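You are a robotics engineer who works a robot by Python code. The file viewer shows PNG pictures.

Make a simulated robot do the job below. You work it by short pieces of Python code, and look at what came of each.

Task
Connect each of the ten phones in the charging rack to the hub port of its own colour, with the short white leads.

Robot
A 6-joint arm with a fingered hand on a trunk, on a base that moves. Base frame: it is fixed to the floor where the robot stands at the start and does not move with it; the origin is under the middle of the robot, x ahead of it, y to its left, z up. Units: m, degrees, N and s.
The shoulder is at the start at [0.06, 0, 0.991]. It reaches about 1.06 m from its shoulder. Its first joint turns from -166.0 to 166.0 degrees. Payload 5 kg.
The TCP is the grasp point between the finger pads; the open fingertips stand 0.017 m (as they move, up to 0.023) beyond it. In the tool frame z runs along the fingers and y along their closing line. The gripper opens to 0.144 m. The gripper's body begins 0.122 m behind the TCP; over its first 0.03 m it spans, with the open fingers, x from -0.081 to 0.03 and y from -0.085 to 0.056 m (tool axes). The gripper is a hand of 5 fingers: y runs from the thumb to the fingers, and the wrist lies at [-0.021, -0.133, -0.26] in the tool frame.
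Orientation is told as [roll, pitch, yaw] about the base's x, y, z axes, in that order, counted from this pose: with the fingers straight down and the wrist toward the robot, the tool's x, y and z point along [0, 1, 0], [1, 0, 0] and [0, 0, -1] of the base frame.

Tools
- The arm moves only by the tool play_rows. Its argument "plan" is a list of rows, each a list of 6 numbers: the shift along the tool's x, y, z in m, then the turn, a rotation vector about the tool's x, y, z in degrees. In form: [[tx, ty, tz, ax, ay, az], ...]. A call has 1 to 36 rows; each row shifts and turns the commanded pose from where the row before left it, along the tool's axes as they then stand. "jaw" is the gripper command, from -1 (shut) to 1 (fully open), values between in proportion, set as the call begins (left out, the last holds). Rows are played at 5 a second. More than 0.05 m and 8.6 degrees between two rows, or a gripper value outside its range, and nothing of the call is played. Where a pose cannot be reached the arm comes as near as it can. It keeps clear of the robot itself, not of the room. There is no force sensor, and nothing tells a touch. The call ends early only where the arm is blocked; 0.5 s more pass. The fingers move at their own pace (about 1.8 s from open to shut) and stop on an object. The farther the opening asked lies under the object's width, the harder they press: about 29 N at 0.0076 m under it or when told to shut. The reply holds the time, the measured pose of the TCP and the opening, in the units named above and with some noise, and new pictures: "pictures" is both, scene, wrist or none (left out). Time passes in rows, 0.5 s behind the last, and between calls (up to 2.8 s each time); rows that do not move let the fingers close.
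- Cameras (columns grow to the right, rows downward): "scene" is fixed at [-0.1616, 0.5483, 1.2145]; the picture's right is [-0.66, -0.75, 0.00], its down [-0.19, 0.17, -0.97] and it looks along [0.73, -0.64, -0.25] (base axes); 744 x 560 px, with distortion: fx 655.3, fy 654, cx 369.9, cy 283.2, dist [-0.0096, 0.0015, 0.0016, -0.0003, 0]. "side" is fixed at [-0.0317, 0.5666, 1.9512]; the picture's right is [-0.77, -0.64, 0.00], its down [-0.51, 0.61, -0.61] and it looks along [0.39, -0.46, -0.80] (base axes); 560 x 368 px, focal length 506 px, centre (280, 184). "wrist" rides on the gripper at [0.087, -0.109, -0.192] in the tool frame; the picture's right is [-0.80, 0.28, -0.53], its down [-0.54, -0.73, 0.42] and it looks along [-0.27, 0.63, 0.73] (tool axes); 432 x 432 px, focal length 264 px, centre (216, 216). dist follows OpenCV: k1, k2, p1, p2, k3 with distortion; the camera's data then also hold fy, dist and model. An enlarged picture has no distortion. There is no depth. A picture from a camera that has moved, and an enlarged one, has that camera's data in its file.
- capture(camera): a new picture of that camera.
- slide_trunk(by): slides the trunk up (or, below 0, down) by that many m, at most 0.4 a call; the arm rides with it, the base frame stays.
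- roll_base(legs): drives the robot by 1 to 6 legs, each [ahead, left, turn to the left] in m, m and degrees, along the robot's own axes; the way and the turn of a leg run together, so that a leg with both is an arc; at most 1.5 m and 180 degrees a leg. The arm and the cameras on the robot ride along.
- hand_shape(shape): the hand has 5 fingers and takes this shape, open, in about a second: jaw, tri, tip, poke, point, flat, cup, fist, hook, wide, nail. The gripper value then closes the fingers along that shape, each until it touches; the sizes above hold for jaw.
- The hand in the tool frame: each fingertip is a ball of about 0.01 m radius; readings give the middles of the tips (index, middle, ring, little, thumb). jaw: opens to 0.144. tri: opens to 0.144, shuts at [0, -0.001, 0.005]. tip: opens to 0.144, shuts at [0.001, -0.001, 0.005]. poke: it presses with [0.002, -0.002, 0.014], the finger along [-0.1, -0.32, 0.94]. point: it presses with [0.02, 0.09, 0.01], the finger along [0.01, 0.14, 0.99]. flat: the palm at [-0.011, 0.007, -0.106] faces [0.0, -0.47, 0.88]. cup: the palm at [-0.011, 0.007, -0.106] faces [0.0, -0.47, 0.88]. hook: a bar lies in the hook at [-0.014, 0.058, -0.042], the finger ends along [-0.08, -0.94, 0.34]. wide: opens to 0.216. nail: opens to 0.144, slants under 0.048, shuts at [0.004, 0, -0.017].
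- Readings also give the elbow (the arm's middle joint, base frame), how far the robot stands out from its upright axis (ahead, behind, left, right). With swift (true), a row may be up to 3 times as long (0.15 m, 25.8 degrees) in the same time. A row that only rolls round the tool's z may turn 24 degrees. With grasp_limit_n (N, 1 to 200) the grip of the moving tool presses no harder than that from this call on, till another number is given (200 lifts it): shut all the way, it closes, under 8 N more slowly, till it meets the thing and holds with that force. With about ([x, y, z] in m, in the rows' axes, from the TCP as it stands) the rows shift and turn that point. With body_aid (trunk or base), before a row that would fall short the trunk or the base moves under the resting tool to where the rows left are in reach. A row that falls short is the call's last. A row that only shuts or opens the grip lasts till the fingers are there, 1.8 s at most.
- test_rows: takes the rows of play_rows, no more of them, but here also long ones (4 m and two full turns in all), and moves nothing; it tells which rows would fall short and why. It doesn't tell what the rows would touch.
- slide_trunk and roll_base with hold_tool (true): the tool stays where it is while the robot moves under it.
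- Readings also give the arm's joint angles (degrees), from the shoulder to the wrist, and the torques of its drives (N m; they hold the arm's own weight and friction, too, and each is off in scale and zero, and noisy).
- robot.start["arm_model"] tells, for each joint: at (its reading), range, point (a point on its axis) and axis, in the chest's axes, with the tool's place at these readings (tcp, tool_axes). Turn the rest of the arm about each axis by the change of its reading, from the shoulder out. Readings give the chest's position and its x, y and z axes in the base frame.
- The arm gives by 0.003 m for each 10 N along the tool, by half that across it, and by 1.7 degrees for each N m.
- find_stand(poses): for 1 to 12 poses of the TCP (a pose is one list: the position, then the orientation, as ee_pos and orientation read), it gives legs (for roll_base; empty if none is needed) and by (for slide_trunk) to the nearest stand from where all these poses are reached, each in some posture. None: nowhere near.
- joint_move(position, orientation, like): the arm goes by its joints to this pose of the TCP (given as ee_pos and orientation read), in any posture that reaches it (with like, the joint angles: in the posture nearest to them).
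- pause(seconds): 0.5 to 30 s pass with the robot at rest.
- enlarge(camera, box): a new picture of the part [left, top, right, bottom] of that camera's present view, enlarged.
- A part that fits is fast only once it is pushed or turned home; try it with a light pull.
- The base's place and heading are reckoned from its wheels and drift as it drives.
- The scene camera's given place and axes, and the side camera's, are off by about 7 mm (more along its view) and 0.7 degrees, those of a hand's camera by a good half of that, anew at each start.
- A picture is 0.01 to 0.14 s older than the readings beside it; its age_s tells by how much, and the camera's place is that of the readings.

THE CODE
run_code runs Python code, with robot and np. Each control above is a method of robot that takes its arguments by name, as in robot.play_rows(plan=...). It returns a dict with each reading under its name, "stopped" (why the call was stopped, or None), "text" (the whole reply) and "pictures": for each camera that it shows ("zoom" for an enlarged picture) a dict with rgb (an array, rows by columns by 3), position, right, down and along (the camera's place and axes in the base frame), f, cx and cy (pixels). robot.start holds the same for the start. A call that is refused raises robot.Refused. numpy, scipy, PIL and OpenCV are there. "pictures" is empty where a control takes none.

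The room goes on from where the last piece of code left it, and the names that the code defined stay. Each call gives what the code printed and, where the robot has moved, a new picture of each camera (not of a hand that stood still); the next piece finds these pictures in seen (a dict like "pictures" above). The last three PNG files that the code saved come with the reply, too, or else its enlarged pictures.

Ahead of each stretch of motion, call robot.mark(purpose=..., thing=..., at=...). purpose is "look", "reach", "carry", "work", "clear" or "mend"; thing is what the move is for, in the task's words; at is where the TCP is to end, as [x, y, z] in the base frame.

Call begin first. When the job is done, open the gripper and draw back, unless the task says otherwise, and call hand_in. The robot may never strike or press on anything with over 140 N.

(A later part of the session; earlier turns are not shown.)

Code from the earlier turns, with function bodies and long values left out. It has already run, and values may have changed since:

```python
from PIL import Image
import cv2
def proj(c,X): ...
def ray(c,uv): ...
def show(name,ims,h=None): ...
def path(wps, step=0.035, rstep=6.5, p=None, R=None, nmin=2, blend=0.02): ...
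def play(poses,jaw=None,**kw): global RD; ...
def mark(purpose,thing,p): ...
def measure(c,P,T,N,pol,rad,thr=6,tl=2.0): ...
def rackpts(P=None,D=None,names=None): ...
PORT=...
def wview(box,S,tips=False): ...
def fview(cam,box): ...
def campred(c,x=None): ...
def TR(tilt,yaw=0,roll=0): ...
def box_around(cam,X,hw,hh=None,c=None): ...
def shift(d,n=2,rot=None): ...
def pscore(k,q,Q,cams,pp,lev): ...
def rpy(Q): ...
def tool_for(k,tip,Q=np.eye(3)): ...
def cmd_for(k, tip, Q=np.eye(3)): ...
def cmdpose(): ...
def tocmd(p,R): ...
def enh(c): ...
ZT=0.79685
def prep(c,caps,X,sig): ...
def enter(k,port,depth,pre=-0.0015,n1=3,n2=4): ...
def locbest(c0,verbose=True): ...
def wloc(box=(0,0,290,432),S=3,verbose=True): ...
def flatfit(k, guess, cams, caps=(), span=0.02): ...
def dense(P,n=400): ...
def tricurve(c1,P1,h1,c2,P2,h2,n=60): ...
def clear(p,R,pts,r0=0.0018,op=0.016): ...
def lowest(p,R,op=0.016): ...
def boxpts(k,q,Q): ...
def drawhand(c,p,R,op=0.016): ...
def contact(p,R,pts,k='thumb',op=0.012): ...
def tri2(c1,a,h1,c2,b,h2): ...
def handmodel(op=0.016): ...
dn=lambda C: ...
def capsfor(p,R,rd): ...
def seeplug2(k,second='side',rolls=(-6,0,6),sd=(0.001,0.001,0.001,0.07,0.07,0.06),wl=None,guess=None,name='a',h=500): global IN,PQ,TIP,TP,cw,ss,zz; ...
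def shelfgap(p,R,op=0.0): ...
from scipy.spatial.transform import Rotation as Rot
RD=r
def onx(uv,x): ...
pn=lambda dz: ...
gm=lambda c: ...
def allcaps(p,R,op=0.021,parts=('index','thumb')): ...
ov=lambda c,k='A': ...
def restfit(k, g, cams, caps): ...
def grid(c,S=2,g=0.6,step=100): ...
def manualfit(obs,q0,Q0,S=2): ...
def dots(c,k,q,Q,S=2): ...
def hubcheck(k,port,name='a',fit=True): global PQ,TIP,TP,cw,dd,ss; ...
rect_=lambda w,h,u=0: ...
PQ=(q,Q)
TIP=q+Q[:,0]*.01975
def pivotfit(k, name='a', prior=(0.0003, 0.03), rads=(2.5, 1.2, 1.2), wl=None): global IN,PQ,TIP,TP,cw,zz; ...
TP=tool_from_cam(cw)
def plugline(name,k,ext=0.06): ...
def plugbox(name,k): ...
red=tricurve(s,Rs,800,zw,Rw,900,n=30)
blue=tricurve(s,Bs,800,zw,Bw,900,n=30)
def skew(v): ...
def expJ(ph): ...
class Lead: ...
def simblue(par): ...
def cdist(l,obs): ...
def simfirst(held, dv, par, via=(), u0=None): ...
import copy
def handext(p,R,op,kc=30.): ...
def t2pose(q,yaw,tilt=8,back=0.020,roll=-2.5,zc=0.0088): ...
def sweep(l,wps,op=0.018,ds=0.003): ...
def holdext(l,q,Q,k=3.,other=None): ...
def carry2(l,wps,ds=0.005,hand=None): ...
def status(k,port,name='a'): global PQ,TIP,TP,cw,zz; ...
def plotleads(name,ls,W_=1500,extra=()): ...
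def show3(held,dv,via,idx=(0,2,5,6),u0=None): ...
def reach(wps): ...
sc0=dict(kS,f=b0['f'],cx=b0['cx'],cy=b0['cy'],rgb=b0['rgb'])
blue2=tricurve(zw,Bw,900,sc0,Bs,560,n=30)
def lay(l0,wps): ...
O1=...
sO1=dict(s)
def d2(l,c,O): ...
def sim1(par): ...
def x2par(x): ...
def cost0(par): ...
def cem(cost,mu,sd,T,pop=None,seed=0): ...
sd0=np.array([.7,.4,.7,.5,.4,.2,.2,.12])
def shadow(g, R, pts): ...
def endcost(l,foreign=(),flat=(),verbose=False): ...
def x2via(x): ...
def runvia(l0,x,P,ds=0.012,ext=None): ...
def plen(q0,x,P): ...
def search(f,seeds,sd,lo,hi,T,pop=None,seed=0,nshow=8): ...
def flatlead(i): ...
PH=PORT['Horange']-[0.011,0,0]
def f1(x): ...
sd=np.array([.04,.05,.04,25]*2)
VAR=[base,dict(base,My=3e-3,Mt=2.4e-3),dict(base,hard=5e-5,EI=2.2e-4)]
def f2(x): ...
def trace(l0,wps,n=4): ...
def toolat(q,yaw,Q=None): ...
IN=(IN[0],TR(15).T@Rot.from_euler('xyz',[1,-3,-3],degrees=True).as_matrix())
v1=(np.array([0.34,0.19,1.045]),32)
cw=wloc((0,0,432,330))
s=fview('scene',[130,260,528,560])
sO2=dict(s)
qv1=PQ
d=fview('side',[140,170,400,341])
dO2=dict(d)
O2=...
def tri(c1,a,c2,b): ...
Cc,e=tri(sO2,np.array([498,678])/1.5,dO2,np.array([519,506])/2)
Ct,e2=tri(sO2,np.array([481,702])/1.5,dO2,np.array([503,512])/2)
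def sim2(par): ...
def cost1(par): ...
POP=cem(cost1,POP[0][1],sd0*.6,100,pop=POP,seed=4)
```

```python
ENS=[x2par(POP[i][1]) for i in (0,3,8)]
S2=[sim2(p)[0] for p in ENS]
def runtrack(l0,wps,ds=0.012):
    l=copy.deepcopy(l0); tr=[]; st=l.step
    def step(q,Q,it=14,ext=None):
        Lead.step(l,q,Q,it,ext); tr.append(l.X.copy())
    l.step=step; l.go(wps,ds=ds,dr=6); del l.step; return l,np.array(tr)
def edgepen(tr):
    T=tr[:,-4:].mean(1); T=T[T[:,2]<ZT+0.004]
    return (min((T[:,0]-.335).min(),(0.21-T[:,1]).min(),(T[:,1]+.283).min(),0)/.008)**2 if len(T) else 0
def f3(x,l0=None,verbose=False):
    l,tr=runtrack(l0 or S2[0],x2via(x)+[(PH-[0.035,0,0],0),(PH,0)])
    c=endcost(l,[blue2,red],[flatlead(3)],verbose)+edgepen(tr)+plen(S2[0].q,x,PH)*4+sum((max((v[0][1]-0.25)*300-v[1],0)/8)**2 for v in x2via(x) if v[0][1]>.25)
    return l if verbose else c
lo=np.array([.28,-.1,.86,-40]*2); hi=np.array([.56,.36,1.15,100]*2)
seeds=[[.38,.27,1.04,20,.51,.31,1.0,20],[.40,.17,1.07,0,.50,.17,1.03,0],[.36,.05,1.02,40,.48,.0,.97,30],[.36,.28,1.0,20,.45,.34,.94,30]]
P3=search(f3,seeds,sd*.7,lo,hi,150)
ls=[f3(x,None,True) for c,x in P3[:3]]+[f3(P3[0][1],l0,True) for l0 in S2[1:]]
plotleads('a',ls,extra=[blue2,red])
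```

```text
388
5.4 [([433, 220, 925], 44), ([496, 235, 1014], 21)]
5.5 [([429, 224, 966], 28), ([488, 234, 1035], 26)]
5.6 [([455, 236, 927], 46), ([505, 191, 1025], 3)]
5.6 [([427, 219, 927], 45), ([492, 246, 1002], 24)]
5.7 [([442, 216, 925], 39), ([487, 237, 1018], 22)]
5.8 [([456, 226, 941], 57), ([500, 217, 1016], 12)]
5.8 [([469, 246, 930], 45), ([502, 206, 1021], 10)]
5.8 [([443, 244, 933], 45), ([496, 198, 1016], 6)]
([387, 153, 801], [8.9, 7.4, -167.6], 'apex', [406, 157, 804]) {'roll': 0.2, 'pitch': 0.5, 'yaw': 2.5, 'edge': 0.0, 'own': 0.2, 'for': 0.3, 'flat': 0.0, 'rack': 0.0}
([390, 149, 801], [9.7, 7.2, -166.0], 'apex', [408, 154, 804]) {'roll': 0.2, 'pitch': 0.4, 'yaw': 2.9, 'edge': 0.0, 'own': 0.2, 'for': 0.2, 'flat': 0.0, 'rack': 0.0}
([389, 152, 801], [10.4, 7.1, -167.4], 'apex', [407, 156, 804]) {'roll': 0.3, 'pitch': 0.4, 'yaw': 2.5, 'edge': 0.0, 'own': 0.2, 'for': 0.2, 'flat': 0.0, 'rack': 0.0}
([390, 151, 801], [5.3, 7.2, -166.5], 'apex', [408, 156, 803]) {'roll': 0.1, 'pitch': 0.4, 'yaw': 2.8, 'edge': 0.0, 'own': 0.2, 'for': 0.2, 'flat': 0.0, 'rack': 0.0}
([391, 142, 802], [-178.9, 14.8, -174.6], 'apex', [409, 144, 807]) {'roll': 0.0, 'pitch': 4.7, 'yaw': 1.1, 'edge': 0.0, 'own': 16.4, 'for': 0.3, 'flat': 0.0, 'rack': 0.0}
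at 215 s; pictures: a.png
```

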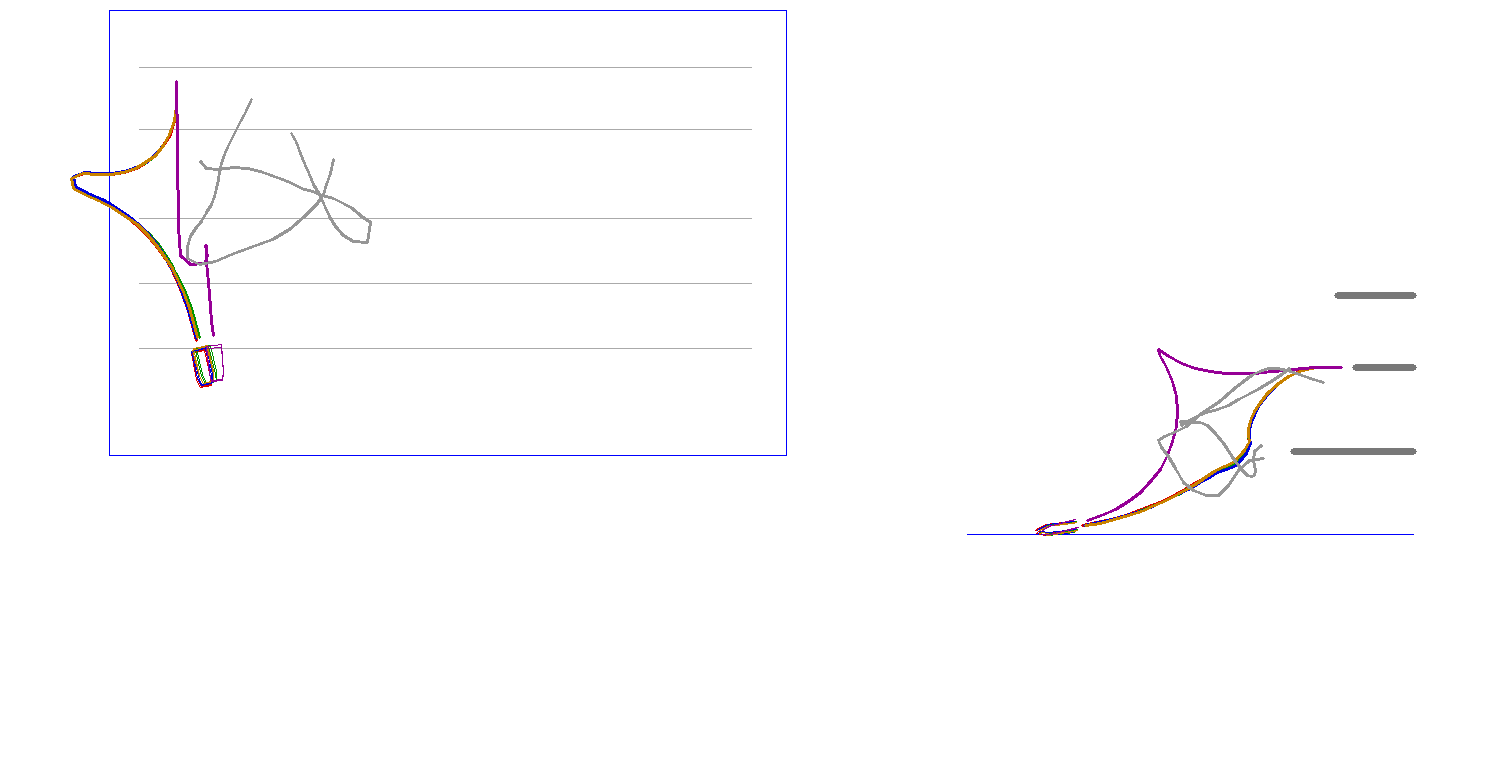

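```python
S2v=[S2[0],S2[2],sim2(dict(ENS[0],mu=.42))[0],sim2(dict(ENS[0],mu=.24))[0],sim2(dict(ENS[0],My=2.5e-3,Mt=1.8e-3))[0]]
for x in [[.41,.26,1.0,30,.51,.27,.98,15],[.41,.25,1.02,30,.51,.25,1.0,10],[.40,.28,1.0,30,.50,.30,.97,20],[.40,.28,1.02,30,.50,.30,1.0,20],[.41,.24,.97,35,.50,.27,.97,20],[.38,.30,1.0,30,.50,.33,.98,25]]:
    x=np.array(x); print(x.tolist())
    for l0 in S2v:
        l,tr=runtrack(l0,x2via(x)+[(PH-[0.035,0,0],0),(PH,0)]); T=tr[:,-4:].mean(1); print('    ',l.info(),'tip max v',round(T[:,1].max(),3),'min u',round(T[:,0].min(),3))
```

```text
[0.41, 0.26, 1.0, 30.0, 0.51, 0.27, 0.98, 15.0]
     ([380, 130, 803], [45.2, 6.3, -161.5], 'apex', [398, 136, 805]) tip max v 0.139 min u 0.364
     ([379, 130, 803], [49.5, 6.3, -162.0], 'apex', [397, 136, 806]) tip max v 0.14 min u 0.363
     ([388, 138, 803], [30.6, 6.1, -162.7], 'apex', [406, 143, 805]) tip max v 0.138 min u 0.372
     ([380, 117, 803], [46.2, 6.7, -157.6], 'apex', [397, 124, 806]) tip max v 0.14 min u 0.364
     ([398, 107, 802], [89.7, 1.0, -155.9], 'apex', [415, 115, 802]) tip max v 0.137 min u 0.382
[0.41, 0.25, 1.02, 30.0, 0.51, 0.25, 1.0, 10.0]
     ([379, 135, 803], [47.9, 6.1, -163.5], 'apex', [397, 140, 805]) tip max v 0.142 min u 0.363
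     ([377, 136, 803], [53.7, 6.2, -164.3], 'apex', [395, 141, 806]) tip max v 0.143 min u 0.361
     ([387, 143, 803], [31.7, 5.9, -165.0], 'apex', [405, 148, 805]) tip max v 0.141 min u 0.37
     ([379, 119, 803], [46.4, 6.6, -158.2], 'apex', [397, 126, 806]) tip max v 0.141 min u 0.364
     ([397, 108, 802], [89.7, 1.0, -156.4], 'apex', [415, 116, 802]) tip max v 0.136 min u 0.382
[0.4, 0.28, 1.0, 30.0, 0.5, 0.3, 0.97, 20.0]
     ([379, 130, 803], [47.9, 6.3, -161.8], 'apex', [397, 136, 805]) tip max v 0.139 min u 0.363
     ([378, 130, 803], [52.6, 6.3, -162.3], 'apex', [396, 136, 806]) tip max v 0.14 min u 0.362
     ([386, 137, 803], [33.7, 6.1, -162.7], 'apex', [404, 143, 805]) tip max v 0.138 min u 0.37
     ([379, 117, 803], [48.1, 6.6, -158.0], 'apex', [396, 124, 806]) tip max v 0.14 min u 0.363
     ([397, 109, 802], [89.9, 0.9, -156.6], 'apex', [414, 117, 802]) tip max v 0.136 min u 0.381
[0.4, 0.28, 1.02, 30.0, 0.5, 0.3, 1.0, 20.0]
     ([381, 133, 803], [42.9, 6.2, -162.3], 'apex', [399, 138, 805]) tip max v 0.148 min u 0.365
     ([380, 133, 803], [47.1, 6.2, -162.6], 'apex', [398, 139, 805]) tip max v 0.15 min u 0.364
     ([388, 144, 803], [29.2, 5.9, -164.8], 'apex', [406, 149, 804]) tip max v 0.144 min u 0.372
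     ([385, 113, 803], [38.8, 6.8, -155.2], 'apex', [402, 121, 805]) tip max v 0.153 min u 0.368
     ([397, 110, 802], [89.8, 0.9, -156.9], 'apex', [414, 118, 802]) tip max v 0.136 min u 0.381
[0.41, 0.24, 0.97, 35.0, 0.5, 0.27, 0.97, 20.0]
     ([381, 125, 803], [43.2, 6.4, -159.8], 'apex', [399, 132, 805]) tip max v 0.139 min u 0.365
     ([380, 125, 803], [46.7, 6.5, -160.0], 'apex', [398, 131, 806]) tip max v 0.14 min u 0.365
     ([387, 136, 803], [32.0, 6.2, -162.4], 'apex', [405, 142, 805]) tip max v 0.138 min u 0.371
     ([405, 90, 802], [20.3, 8.1, -143.1], 'apex', [421, 102, 805]) tip max v 0.14 min u 0.368
     ([423, 82, 802], [87.6, 1.2, -142.0], 'apex', [438, 94, 803]) tip max v 0.137 min u 0.401
[0.38, 0.3, 1.0, 30.0, 0.5, 0.33, 0.98, 25.0]
     ([381, 132, 803], [44.2, 6.2, -162.0], 'apex', [399, 138, 805]) tip max v 0.154 min u 0.365
     ([381, 131, 803], [47.7, 6.3, -162.1], 'apex', [399, 137, 805]) tip max v 0.155 min u 0.365
     ([388, 144, 803], [30.0, 5.8, -165.1], 'apex', [407, 149, 804]) tip max v 0.149 min u 0.372
     ([385, 112, 803], [38.7, 6.8, -154.6], 'apex', [402, 120, 805]) tip max v 0.158 min u 0.368
     ([396, 116, 802], [90.1, 0.9, -158.5], 'apex', [414, 123, 802]) tip max v 0.142 min u 0.38
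at 215 s; pictures: none, as the robot has not moved
```

```python
def f4(x): return np.mean([min(f3(x,l0),30) for l0 in (S2v[1],S2v[2],S2v[4])])
seeds=[[.433,.25,.925,44,.496,.26,1.014,21],[.43,.25,.966,28,.49,.26,1.035,26],[.45,.2,1.02,10,.5,.27,1.03,20]]
P4=search(f4,seeds,sd*.5,lo,hi,200)
for l0 in S2v: f3(P4[0][1],l0,True)
```

```text
170
13.5 [([454, 190, 987], 16), ([482, 271, 1045], 22)]
13.6 [([464, 204, 946], 36), ([476, 249, 1010], 26)]
13.6 [([459, 215, 936], 37), ([489, 236, 1000], 19)]
13.6 [([443, 201, 945], 33), ([495, 223, 1014], 15)]
13.6 [([455, 190, 980], 16), ([488, 280, 1043], 20)]
13.6 [([464, 209, 952], 37), ([477, 242, 1010], 23)]
13.6 [([458, 218, 951], 37), ([484, 240, 994], 20)]
13.7 [([457, 215, 945], 41), ([486, 235, 1020], 19)]
([391, 141, 802], [21.4, 6.4, -163.4], 'apex', [409, 147, 804]) {'roll': 1.1, 'pitch': 0.2, 'yaw': 3.7, 'edge': 0.0, 'own': 0.1, 'for': 0.2, 'flat': 0.0, 'rack': 0.0}
([398, 154, 801], [5.6, 7.0, -166.5], 'apex', [416, 158, 803]) {'roll': 0.1, 'pitch': 0.4, 'yaw': 2.8, 'edge': 0.0, 'own': 0.2, 'for': 0.3, 'flat': 0.0, 'rack': 0.0}
([397, 154, 801], [11.6, 6.0, -167.5], 'apex', [415, 158, 803]) {'roll': 0.3, 'pitch': 0.2, 'yaw': 2.5, 'edge': 0.0, 'own': 0.1, 'for': 0.4, 'flat': 0.0, 'rack': 0.0}
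([399, 109, 802], [19.1, 7.7, -150.2], 'apex', [415, 118, 805]) {'roll': 0.9, 'pitch': 0.5, 'yaw': 10.0, 'edge': 0.0, 'own': 0.3, 'for': 0.5, 'flat': 0.0, 'rack': 0.0}
([400, 103, 802], [88.6, 0.7, -153.4], 'apex', [417, 112, 802]) {'roll': 19.6, 'pitch': 0.0, 'yaw': 8.2, 'edge': 0.0, 'own': 0.0, 'for': 0.3, 'flat': 0.0, 'rack': 0.0}
at 215 s; pictures: none, as the robot has not moved
```

```python
port=PORT['Horange']; k='A'
p,R=tool_for(k,port+[0.0087+0.002,0,0]); print(np.round(p*1e3),rpy(R@np.diag([1,-1,-1])),shelfgap(p+R[:,1]*0.007,R),clear(p+R[:,1]*0.007,R,blue2,op=0))
x=np.array([.452,.20,.985,20,.49,.26,1.01,18])
for l0 in S2v: f3(x,l0,True)
print(reach([toolat(*v) for v in x2via(x)]+[tool_for(k,port+[-0.04,0,0]),(p,R)]))
im=drawhand(seen['scene'] and dict(sc0,rgb=seen['scene']['rgb']),*TP,op=0.0); Image.fromarray(cv2.resize(im[100:350,200:450],None,fx=3,fy=3)).save('a.png')
```

```text
[583. 177. 916.] [-0.9 -5.   0.2] {'index': 4.7, 'thumb': 4.5, 'middle': 25.9, 'ring': 50.2, 'little': 68.2, 'palm': 26.2} {'index': 20.4, 'thumb': 45.5, 'middle': 23.9, 'ring': 33.1, 'little': 50.9, 'palm': 88.2}
([376, 136, 803], [52.1, 6.1, -164.3], 'apex', [395, 141, 805]) {'roll': 6.8, 'pitch': 0.2, 'yaw': 3.4, 'edge': 0.0, 'own': 0.2, 'for': 0.3, 'flat': 0.0, 'rack': 0.0}
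([375, 136, 804], [57.6, 6.3, -164.9], 'apex', [393, 141, 806]) {'roll': 8.3, 'pitch': 0.2, 'yaw': 3.2, 'edge': 0.0, 'own': 0.1, 'for': 0.3, 'flat': 0.0, 'rack': 0.0}
([385, 145, 803], [35.3, 5.8, -166.0], 'apex', [403, 150, 805]) {'roll': 3.1, 'pitch': 0.1, 'yaw': 2.9, 'edge': 0.0, 'own': 0.1, 'for': 0.3, 'flat': 0.0, 'rack': 0.0}
([380, 116, 803], [45.6, 6.7, -157.2], 'apex', [397, 123, 806]) {'roll': 5.2, 'pitch': 0.3, 'yaw': 6.2, 'edge': 0.0, 'own': 0.5, 'for': 0.3, 'flat': 0.0, 'rack': 0.0}
([401, 102, 802], [89.5, 1.0, -153.7], 'apex', [418, 110, 802]) {'roll': 20.0, 'pitch': 0.0, 'yaw': 8.0, 'edge': 0.0, 'own': 0.0, 'for': 0.3, 'flat': 0.0, 'rack': 0.0}
ok
at 215 s; pictures: scene, wrist, side, a.png
```

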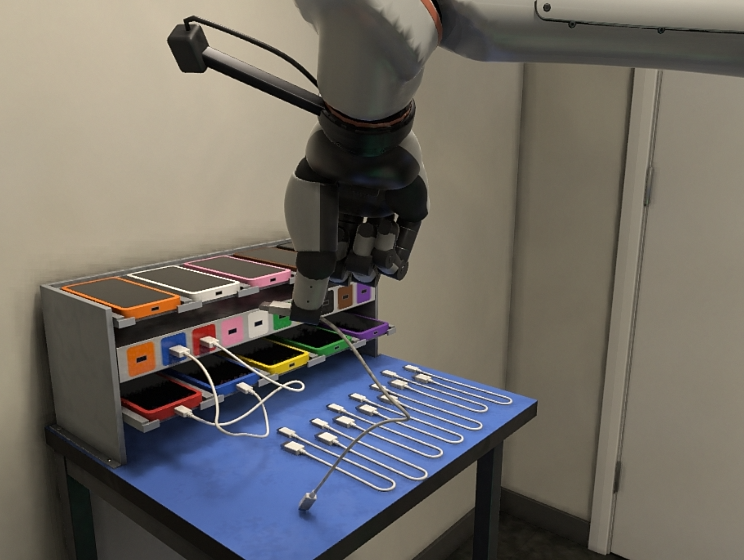

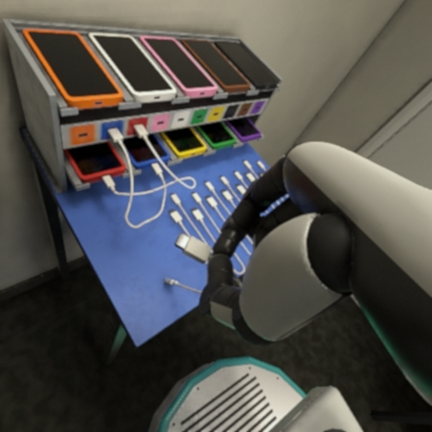

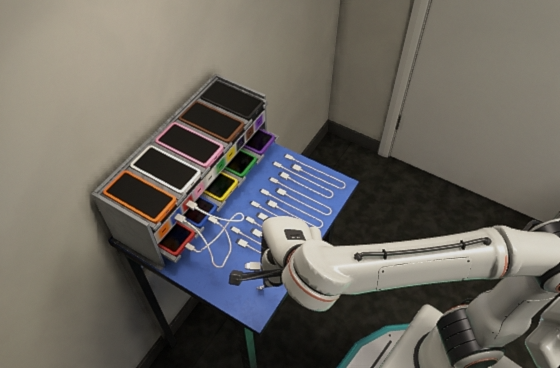

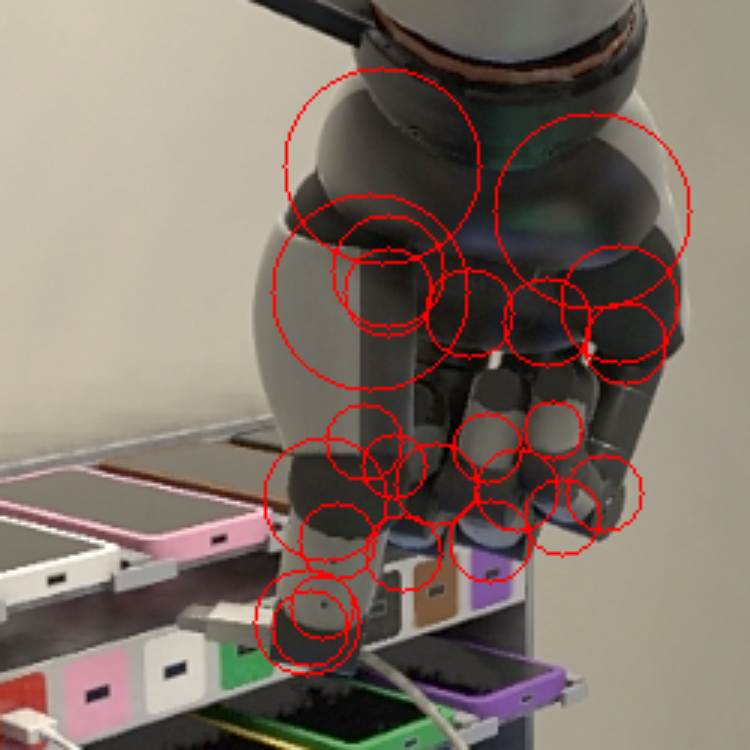

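```python
x=P4[0][1]; vs=x2via(x)
wps=[tocmd(*toolat(*v)) for v in vs]+[cmd_for(k,port+[-0.035,0.006,0.004]),cmd_for(k,port+[-0.018,0,0])]
r=play(path(wps,step=0.026,rstep=5,blend=0.012))
IN0=IN; IN=pivotfit(k); print(np.round((TIP-port)*1e3,2))
s=fview('scene',[80,300,400,541]); show('b',[grid(s,1.5)])
```

```text
t 218.7 stop None cmd [554.9 177.9 914.1] open 0.0 tips [  5.4  12.4 -17.2   3.1  -5.4 -18.1] tq [0.69, -33.45, 0.91, -16.8, -2.32, -1.22, 0.11] chz 0.8715
loc inliers 93 d [-0.9 -1.1  0.7]
slide 0.17 side 0.46 pivot -0.5 roll 0.7 n 36 med 0.25 n dir [ 0.01 -0.85  0.53] tip [599.75 170.9  922.74] [0.8 0.5 0.7] tool-cmd [ 1.4  -1.52 -0.04]
[-16.15  -0.65  -2.26]
at 221 s; pictures: scene, wrist, side, a.png, b.png
```

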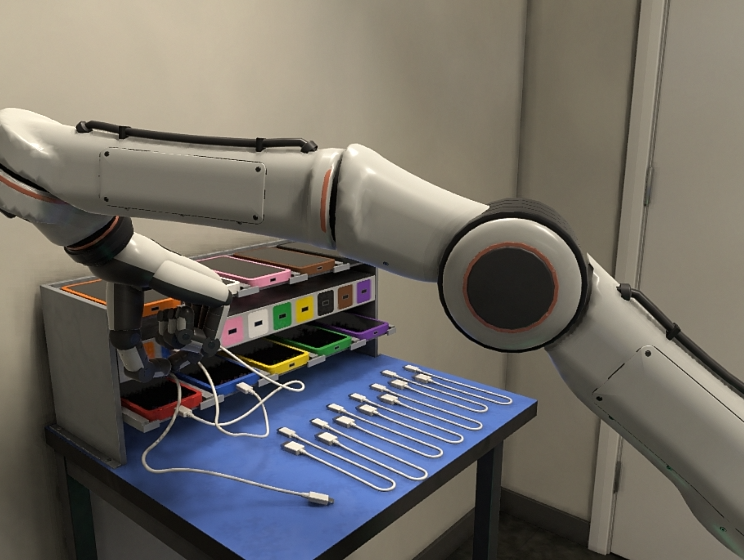

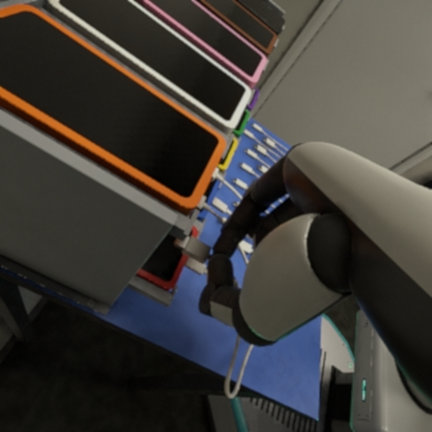

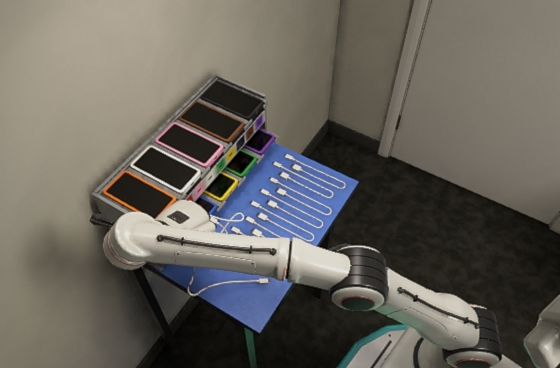

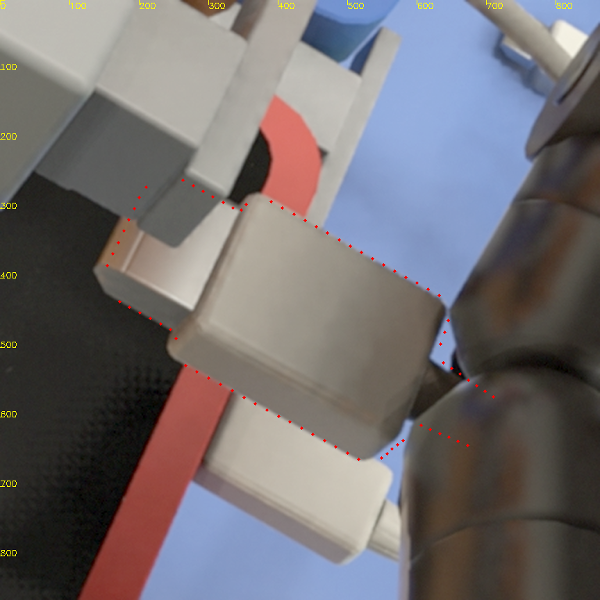

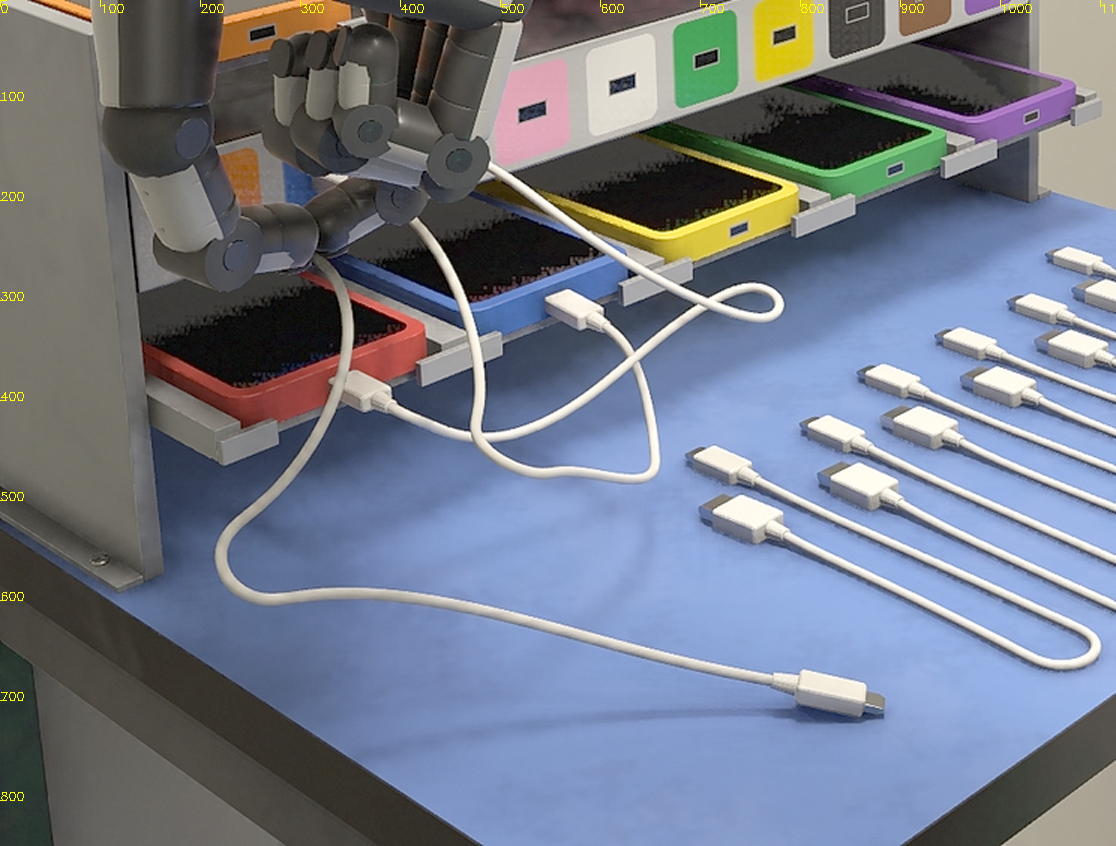

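```python
P,T,N,pol,ids=rackpts(); c=campred(wview((0,0,290,432),3)); c0=dict(c); c.update(p=cw['p'],R=cw['R'])
m,n,ok=measure(c,P,T,N,pol,1.5); e=np.sum((proj(c,P)-m)*n,1); uv=proj(c,P)
im=np.ascontiguousarray(enh(c)['rgb']).copy()
for a,o,ee in zip(uv,ok,e):
    if np.all(np.abs(a)<3000): cv2.circle(im,(int(a[0]),int(a[1])),2,(0,255,0) if o and abs(ee)<.5 else (255,0,0),-1)
Image.fromarray(im[:1000]).save('a.png')
for i in np.unique(ids): 
    s_=(ids==i)&ok
    if s_.sum()>2: print(i,s_.sum(),np.round(np.median(np.abs(e[s_])),2),end=' | ')
```

```text
Pbrown 13 0.76 | Pgreen 11 1.4 | Porange 10 0.5 | Ppink 16 0.63 | Ppurple 10 1.27 | Pred 12 0.89 | Pwhite 10 0.26 | Pyellow 14 1.39 |
at 221 s; pictures: a.png
```

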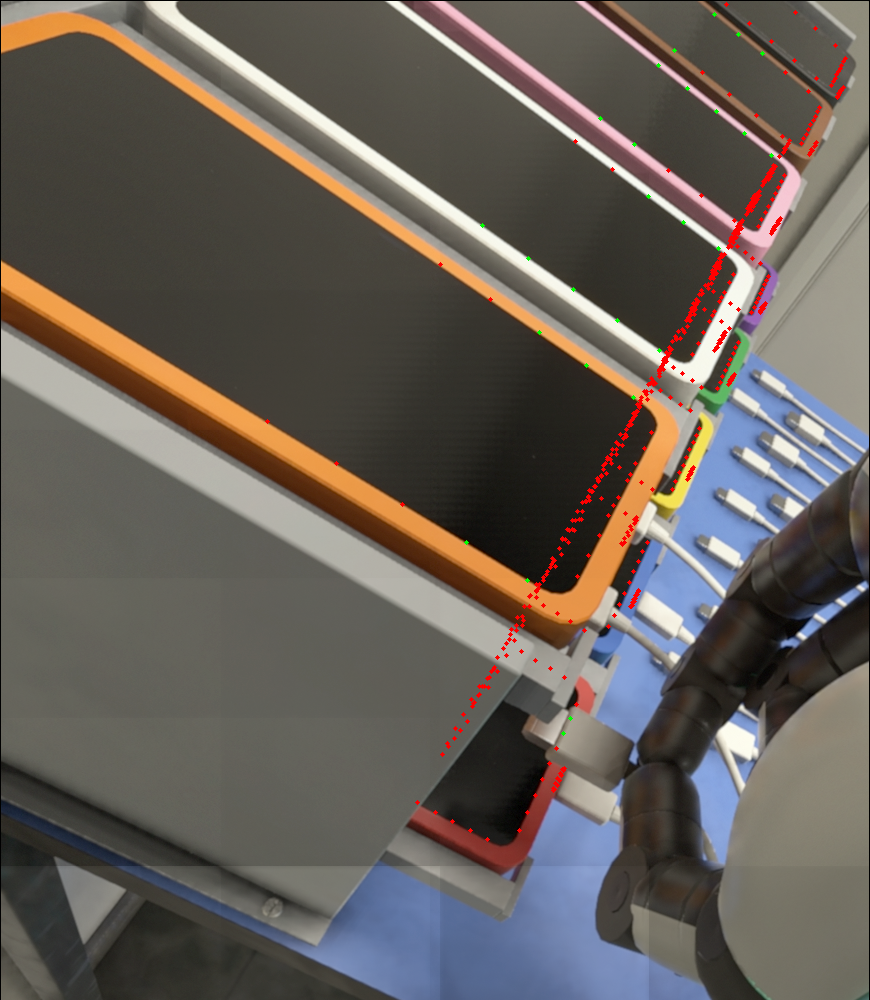

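```python
mark('work','orange lead, hub plug',cmd_for(k,port+[0.0087,0,0])[0])
T0=np.array(RD['joint torques'])
r=play(enter(k,port+[0,0.0003,-0.0003],0.004,pre=-0.002))
status(k,port)
```

```text
t 223.0 stop None cmd [575.2 179.4 915.6] open 0.0 tips [  5.   13.9 -16.3   3.1  -5.4 -18.1] tq [1.0, -34.39, 0.5, -17.58, -2.78, -2.41, 0.17] chz 0.8715
loc inliers 74 d [ 2.3 -0.7  1.8]
slide 0.26 side -0.35 pivot 1.6 roll 0.3 n 21 med 0.19 n dir [ 0.01 -0.84  0.54] tip [618.16 172.62 926.49] [ 0.3  0.4 -1.3] tool-cmd [-0.87 -0.26  2.31]
tip-port [2.26 1.07 1.49] F~ -4.8 dT [ 0.31 -0.94 -0.41 -0.78 -0.46 -1.19  0.06]
at 223 s; pictures: scene, wrist, side, a.png
```

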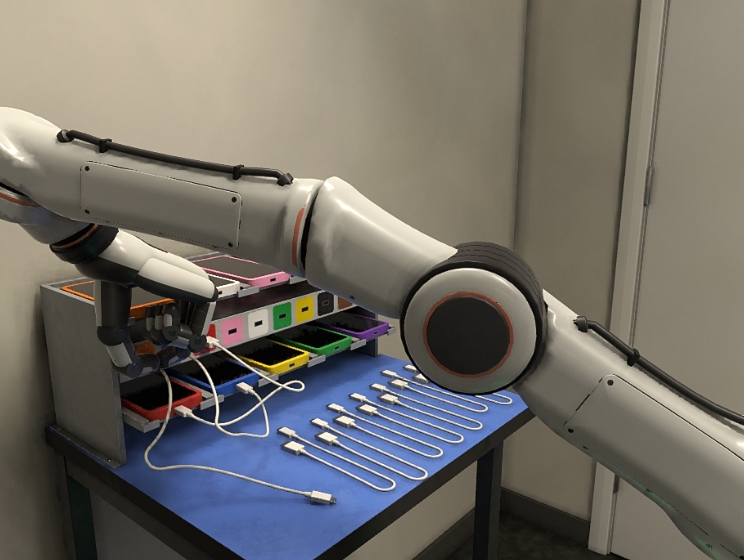

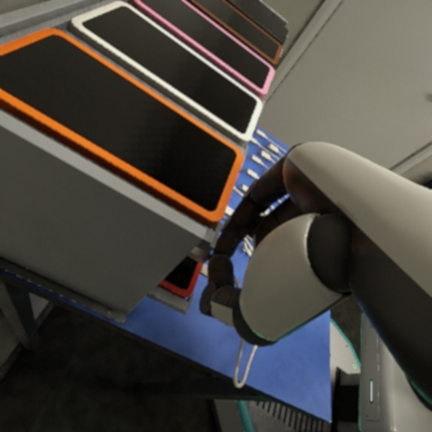

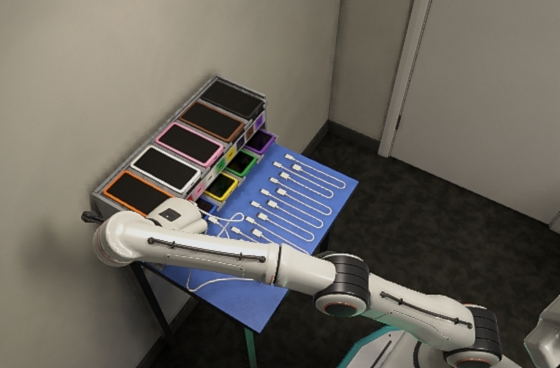

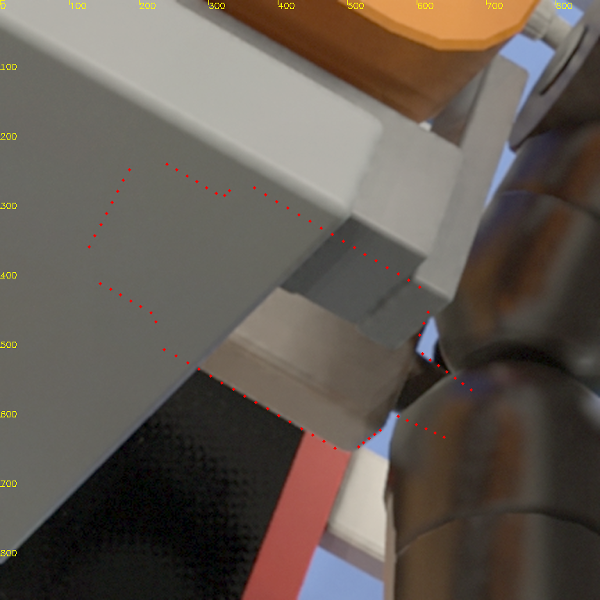

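```python
def pushrot(du,dt,n):
    p0,R0=cmdpose(); c=p0+R0@np.array([0.008,0.004,-0.012]); Rr=Rot.from_rotvec([0,-np.radians(dt),0]).as_matrix()
    return path([tocmd(c+Rr@(p0-c)+[du,0,0],Rr@R0)],nmin=n)
def force(): return round((T0[5]-RD['joint torques'][5])/0.25,1)
r=play(pushrot(0.005,2,3)); print(force(),rpy(cmdpose()[1]@np.diag([1,-1,-1])))
if force()<11:
    r=play(pushrot(0.0055,1.5,3)); print(force())
status(k,port)
```

```text
t 224.2 stop None cmd [580.7 179.4 915.3] open 0.0 tips [  5.   13.9 -16.3   3.1  -5.4 -18.1] tq [1.26, -33.87, 0.34, -17.26, -2.9, -2.0, 0.14] chz 0.8715
3.1 [-1.8 -7.5 -0. ]
t 225.1 stop None cmd [586.5 179.4 915.2] open 0.0 tips [  4.7  14.4 -16.    2.3  -3.8 -18.7] tq [1.29, -32.88, -0.04, -18.89, -3.04, -4.26, 0.51] chz 0.8703
12.2
loc inliers 70 d [0.4 0.3 0.3]
slide 0.03 side 0.33 pivot -2.5 roll 0.0 n 6 med 0.08 n dir [-0.04 -0.84  0.54] tip [626.71 173.62 928.25] [-0.  -2.   1.6] tool-cmd [-2.55 -0.58  2.15]
tip-port [10.81  2.07  3.25] F~ -12.2 dT [ 0.6   0.57 -0.95 -2.09 -0.72 -3.04  0.4 ]
at 225 s; pictures: scene, wrist, side, a.png
```

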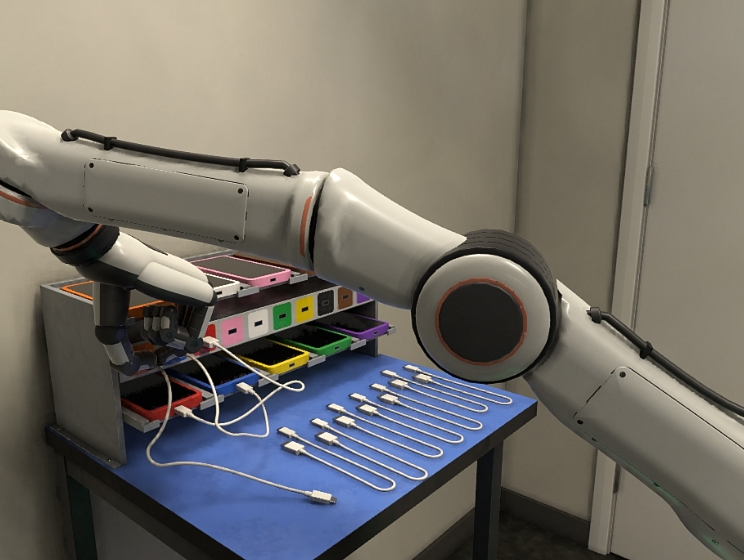

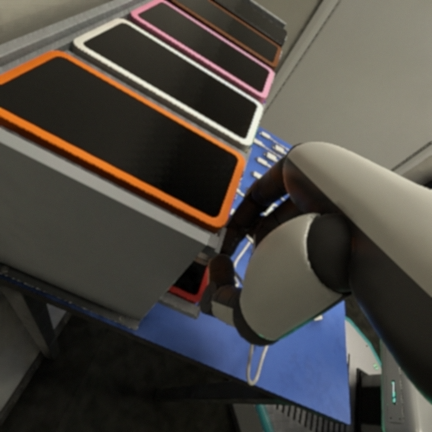

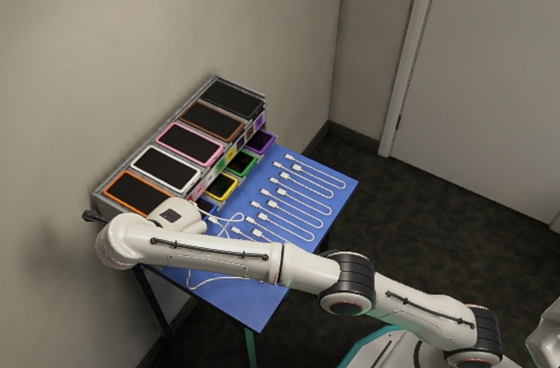

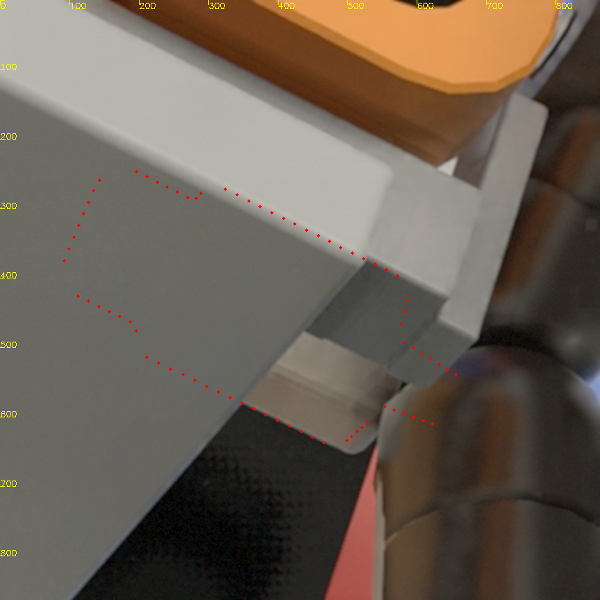

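```python
r=play(shift([-0.0075,0,0],n=3)); print(force())
status(k,port)
qq=np.array([0.385,0.122,ZT+.005]); ss=fview('scene',box_around('scene',qq,36)); dd=fview('side',box_around('side',qq,24))
show('b',[grid(ss,1),grid(dd,1)],560)
```

```text
t 226.2 stop None cmd [579.  179.3 915.2] open 0.0 tips [  4.6  14.3 -16.1   3.8  -4.7 -18. ] tq [-0.56, -34.37, 0.36, -16.24, -2.21, -0.8, -0.1] chz 0.8709
-1.7
loc inliers 70 d [-0.4 -1.7  0.5]
slide 0.00 side 0.02 pivot -1.3 roll 0.0 n 13 med 0.17 n dir [-0.03 -0.84  0.54] tip [624.35 172.34 926.83] [-0.1 -2.7  1.1] tool-cmd [ 2.59 -1.84  0.44]
tip-port [8.45 0.79 1.83] F~ 1.7 dT [-1.25 -0.92 -0.55  0.56  0.11  0.42 -0.21]
at 226 s; pictures: scene, wrist, side, a.png, b.png
```

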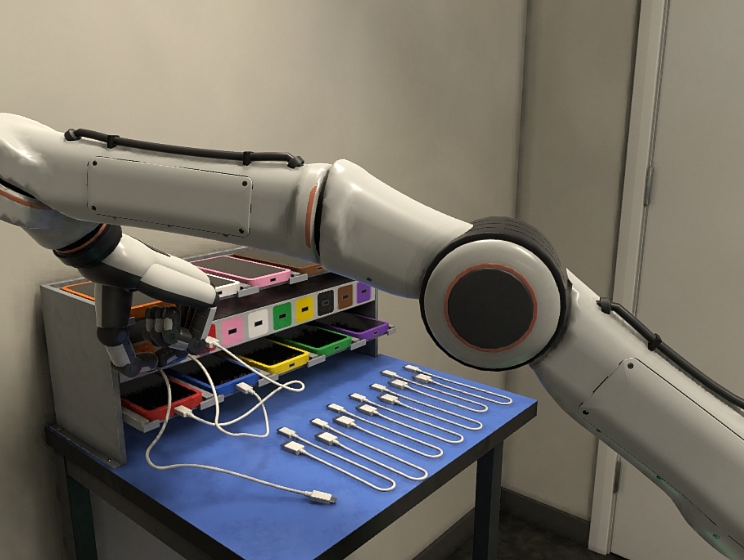

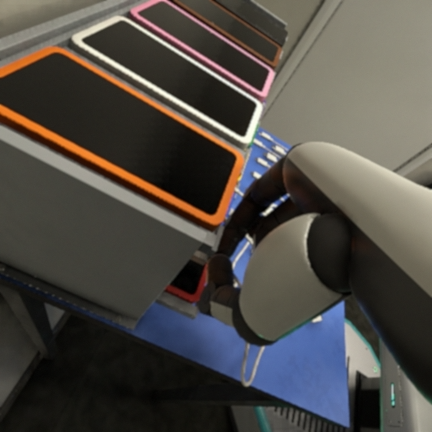

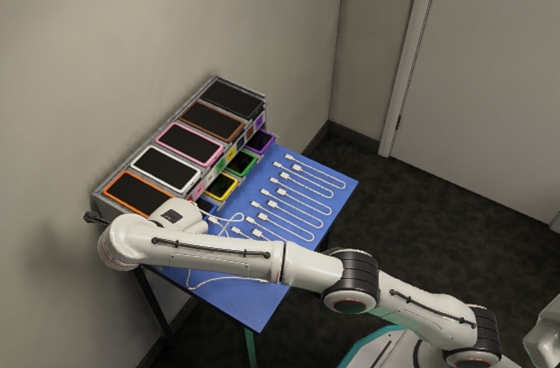

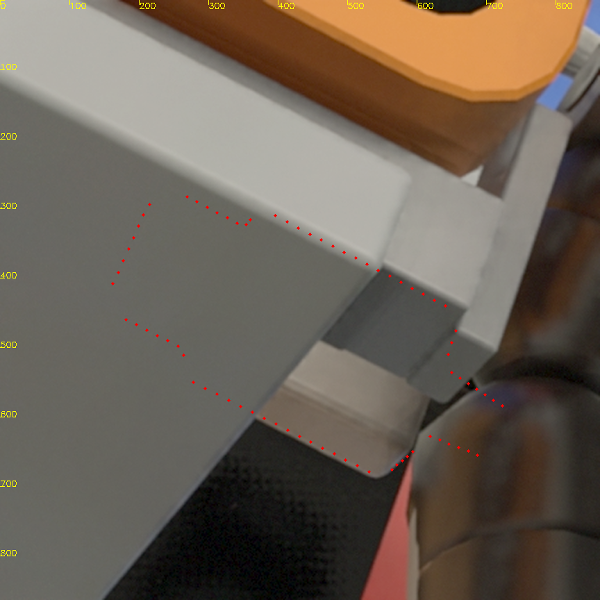

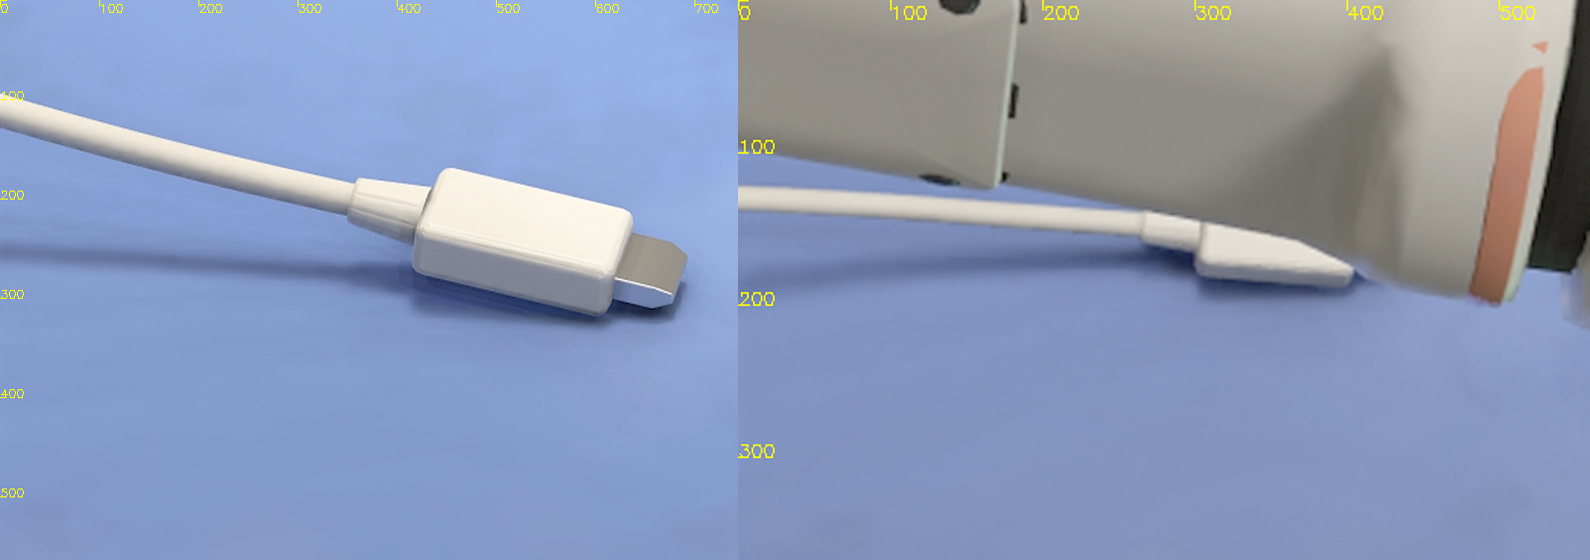

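```python
def findrest(k,g,cams,caps=(),span=0.012):
    x=flatfit(k,g,cams,caps,span=span); best=None
    for rl in (0,.35,-.35):
        q,Q=restfit(k,[x[0],x[1],x[2],0.1,rl],cams,caps); pp=[prep(c,caps,q,(0.4,)) for c in cams]; sc=pscore(k,q,Q,cams,pp,0)
        if best is None or sc>best[0]: best=(sc,q,Q)
    return best[1:]
qC,QC=findrest('C',[0.385,0.122,np.radians(-155)],[ss]); print(np.round(qC*1e3,1),rpy(QC))
show('a',[dots(ss,'C',qC,QC),dots(dd,'C',qC,QC)],560)
lo_=runvia(S2[0],P4[0][1],PH); print(lo_.info())
l=copy.deepcopy(lo_); PC=PORT['Porange']-[0.011,0,0]; ls=[copy.deepcopy(l)]
for w in [([0.385,0.125,0.83],203),([0.40,0.15,0.93],150),([0.44,0.17,0.98],90),([0.51,0.16,0.99],30),([0.57,0.1526,0.986],0),(PC,0)]:
    carry2(l,[w],ds=0.008); ls.append(copy.deepcopy(l))
plotleads('b',ls,extra=[blue2,red])
```

```text
flat [386.4 107.8] -142.2 18.0
rest [385.8 108.  801.5] [  -0.5    6.8 -146.7] 7.6
rest [385.4 108.5 800.6] [   3.4    0.3 -141. ] 0.6
rest [384.7 108.4 804.4] [ -26.5   12.  -144. ] 7.2
[385.8 108.  801.5] [  -0.5    6.8 -146.7]
([391, 141, 802], [21.4, 6.4, -163.4], 'apex', [409, 147, 804])
at 226 s; pictures: a.png, b.png
```

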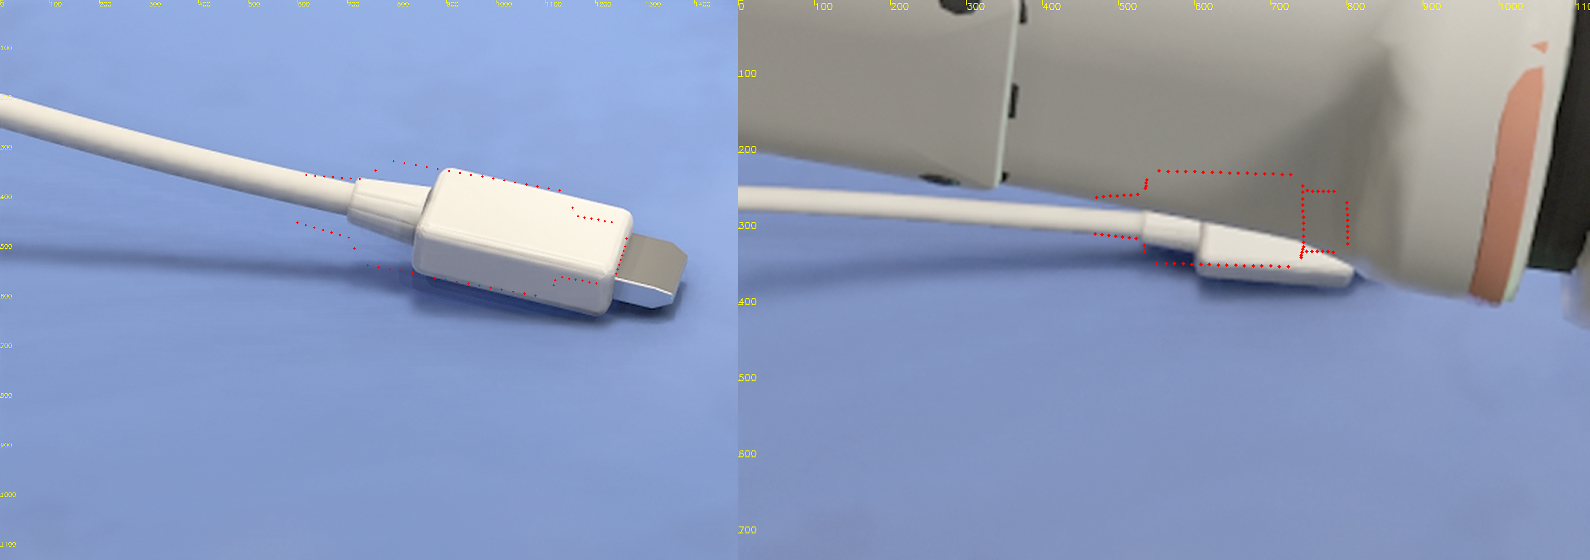

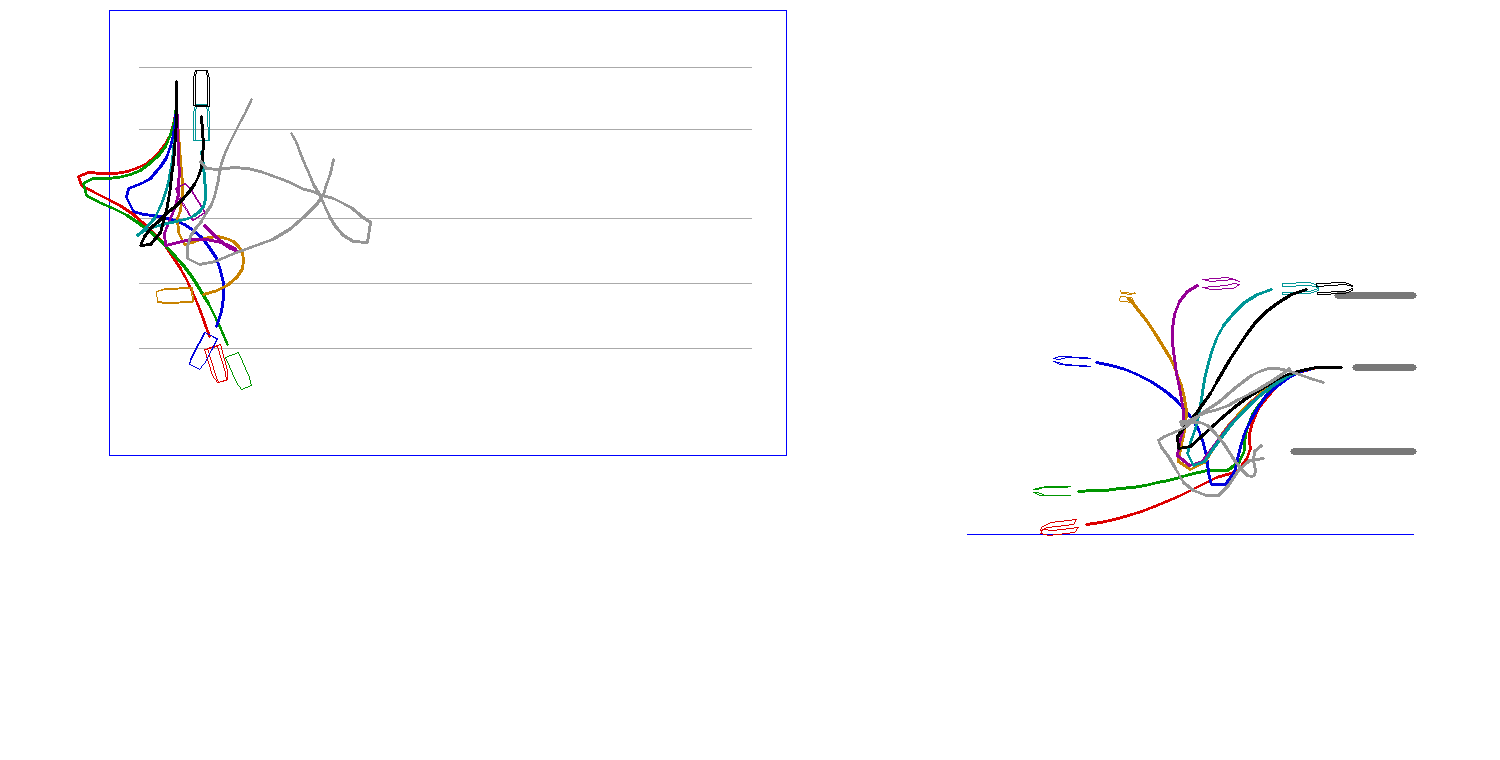

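```python
def onplane(c,uv,z):
    d=ray(c,np.array(uv,float)); return c['p']+d*(z-c['p'][2])/d[2]
def guess2(c,tip,rear,k='C',zt=0.003,zr=0.006):
    a=onplane(c,tip,ZT+zt); b=onplane(c,rear,ZT+zr); d=a-b; d/=np.linalg.norm(d); m=b+d*0.011
    return [m[0],m[1],np.arctan2(d[1],d[0])]
x=guess2(ss,(680,277),(428,218)); print(np.round(x,4))
qC,QC=restfit('C',[x[0],x[1],x[2],0.12,0.1],[ss],()); qC,QC=restfit('C',[qC[0],qC[1]]+list(np.radians(rpy(QC)[::-1])),[ss],())
show('a',[dots(ss,'C',qC,QC),dots(dd,'C',qC,QC)],560)
for yaw in (205,212,220): print(yaw,reach([(np.array([0.50,0.17,0.96]),TR(8,30,-2.5)),(np.array([0.42,0.14,0.95]),TR(8,120,-2.5)),t2pose(qC,yaw,7)]))
```

```text
[ 0.3793  0.1059 -2.6694]
rest [378.7 106.2 802. ] [   3.4    8.1 -150.6] 36.8
rest [378.7 106.2 801.9] [   3.     8.1 -150.6] 36.7
205 ok
212 ok
220 ok
at 226 s; pictures: scene, wrist, side, a.png
```

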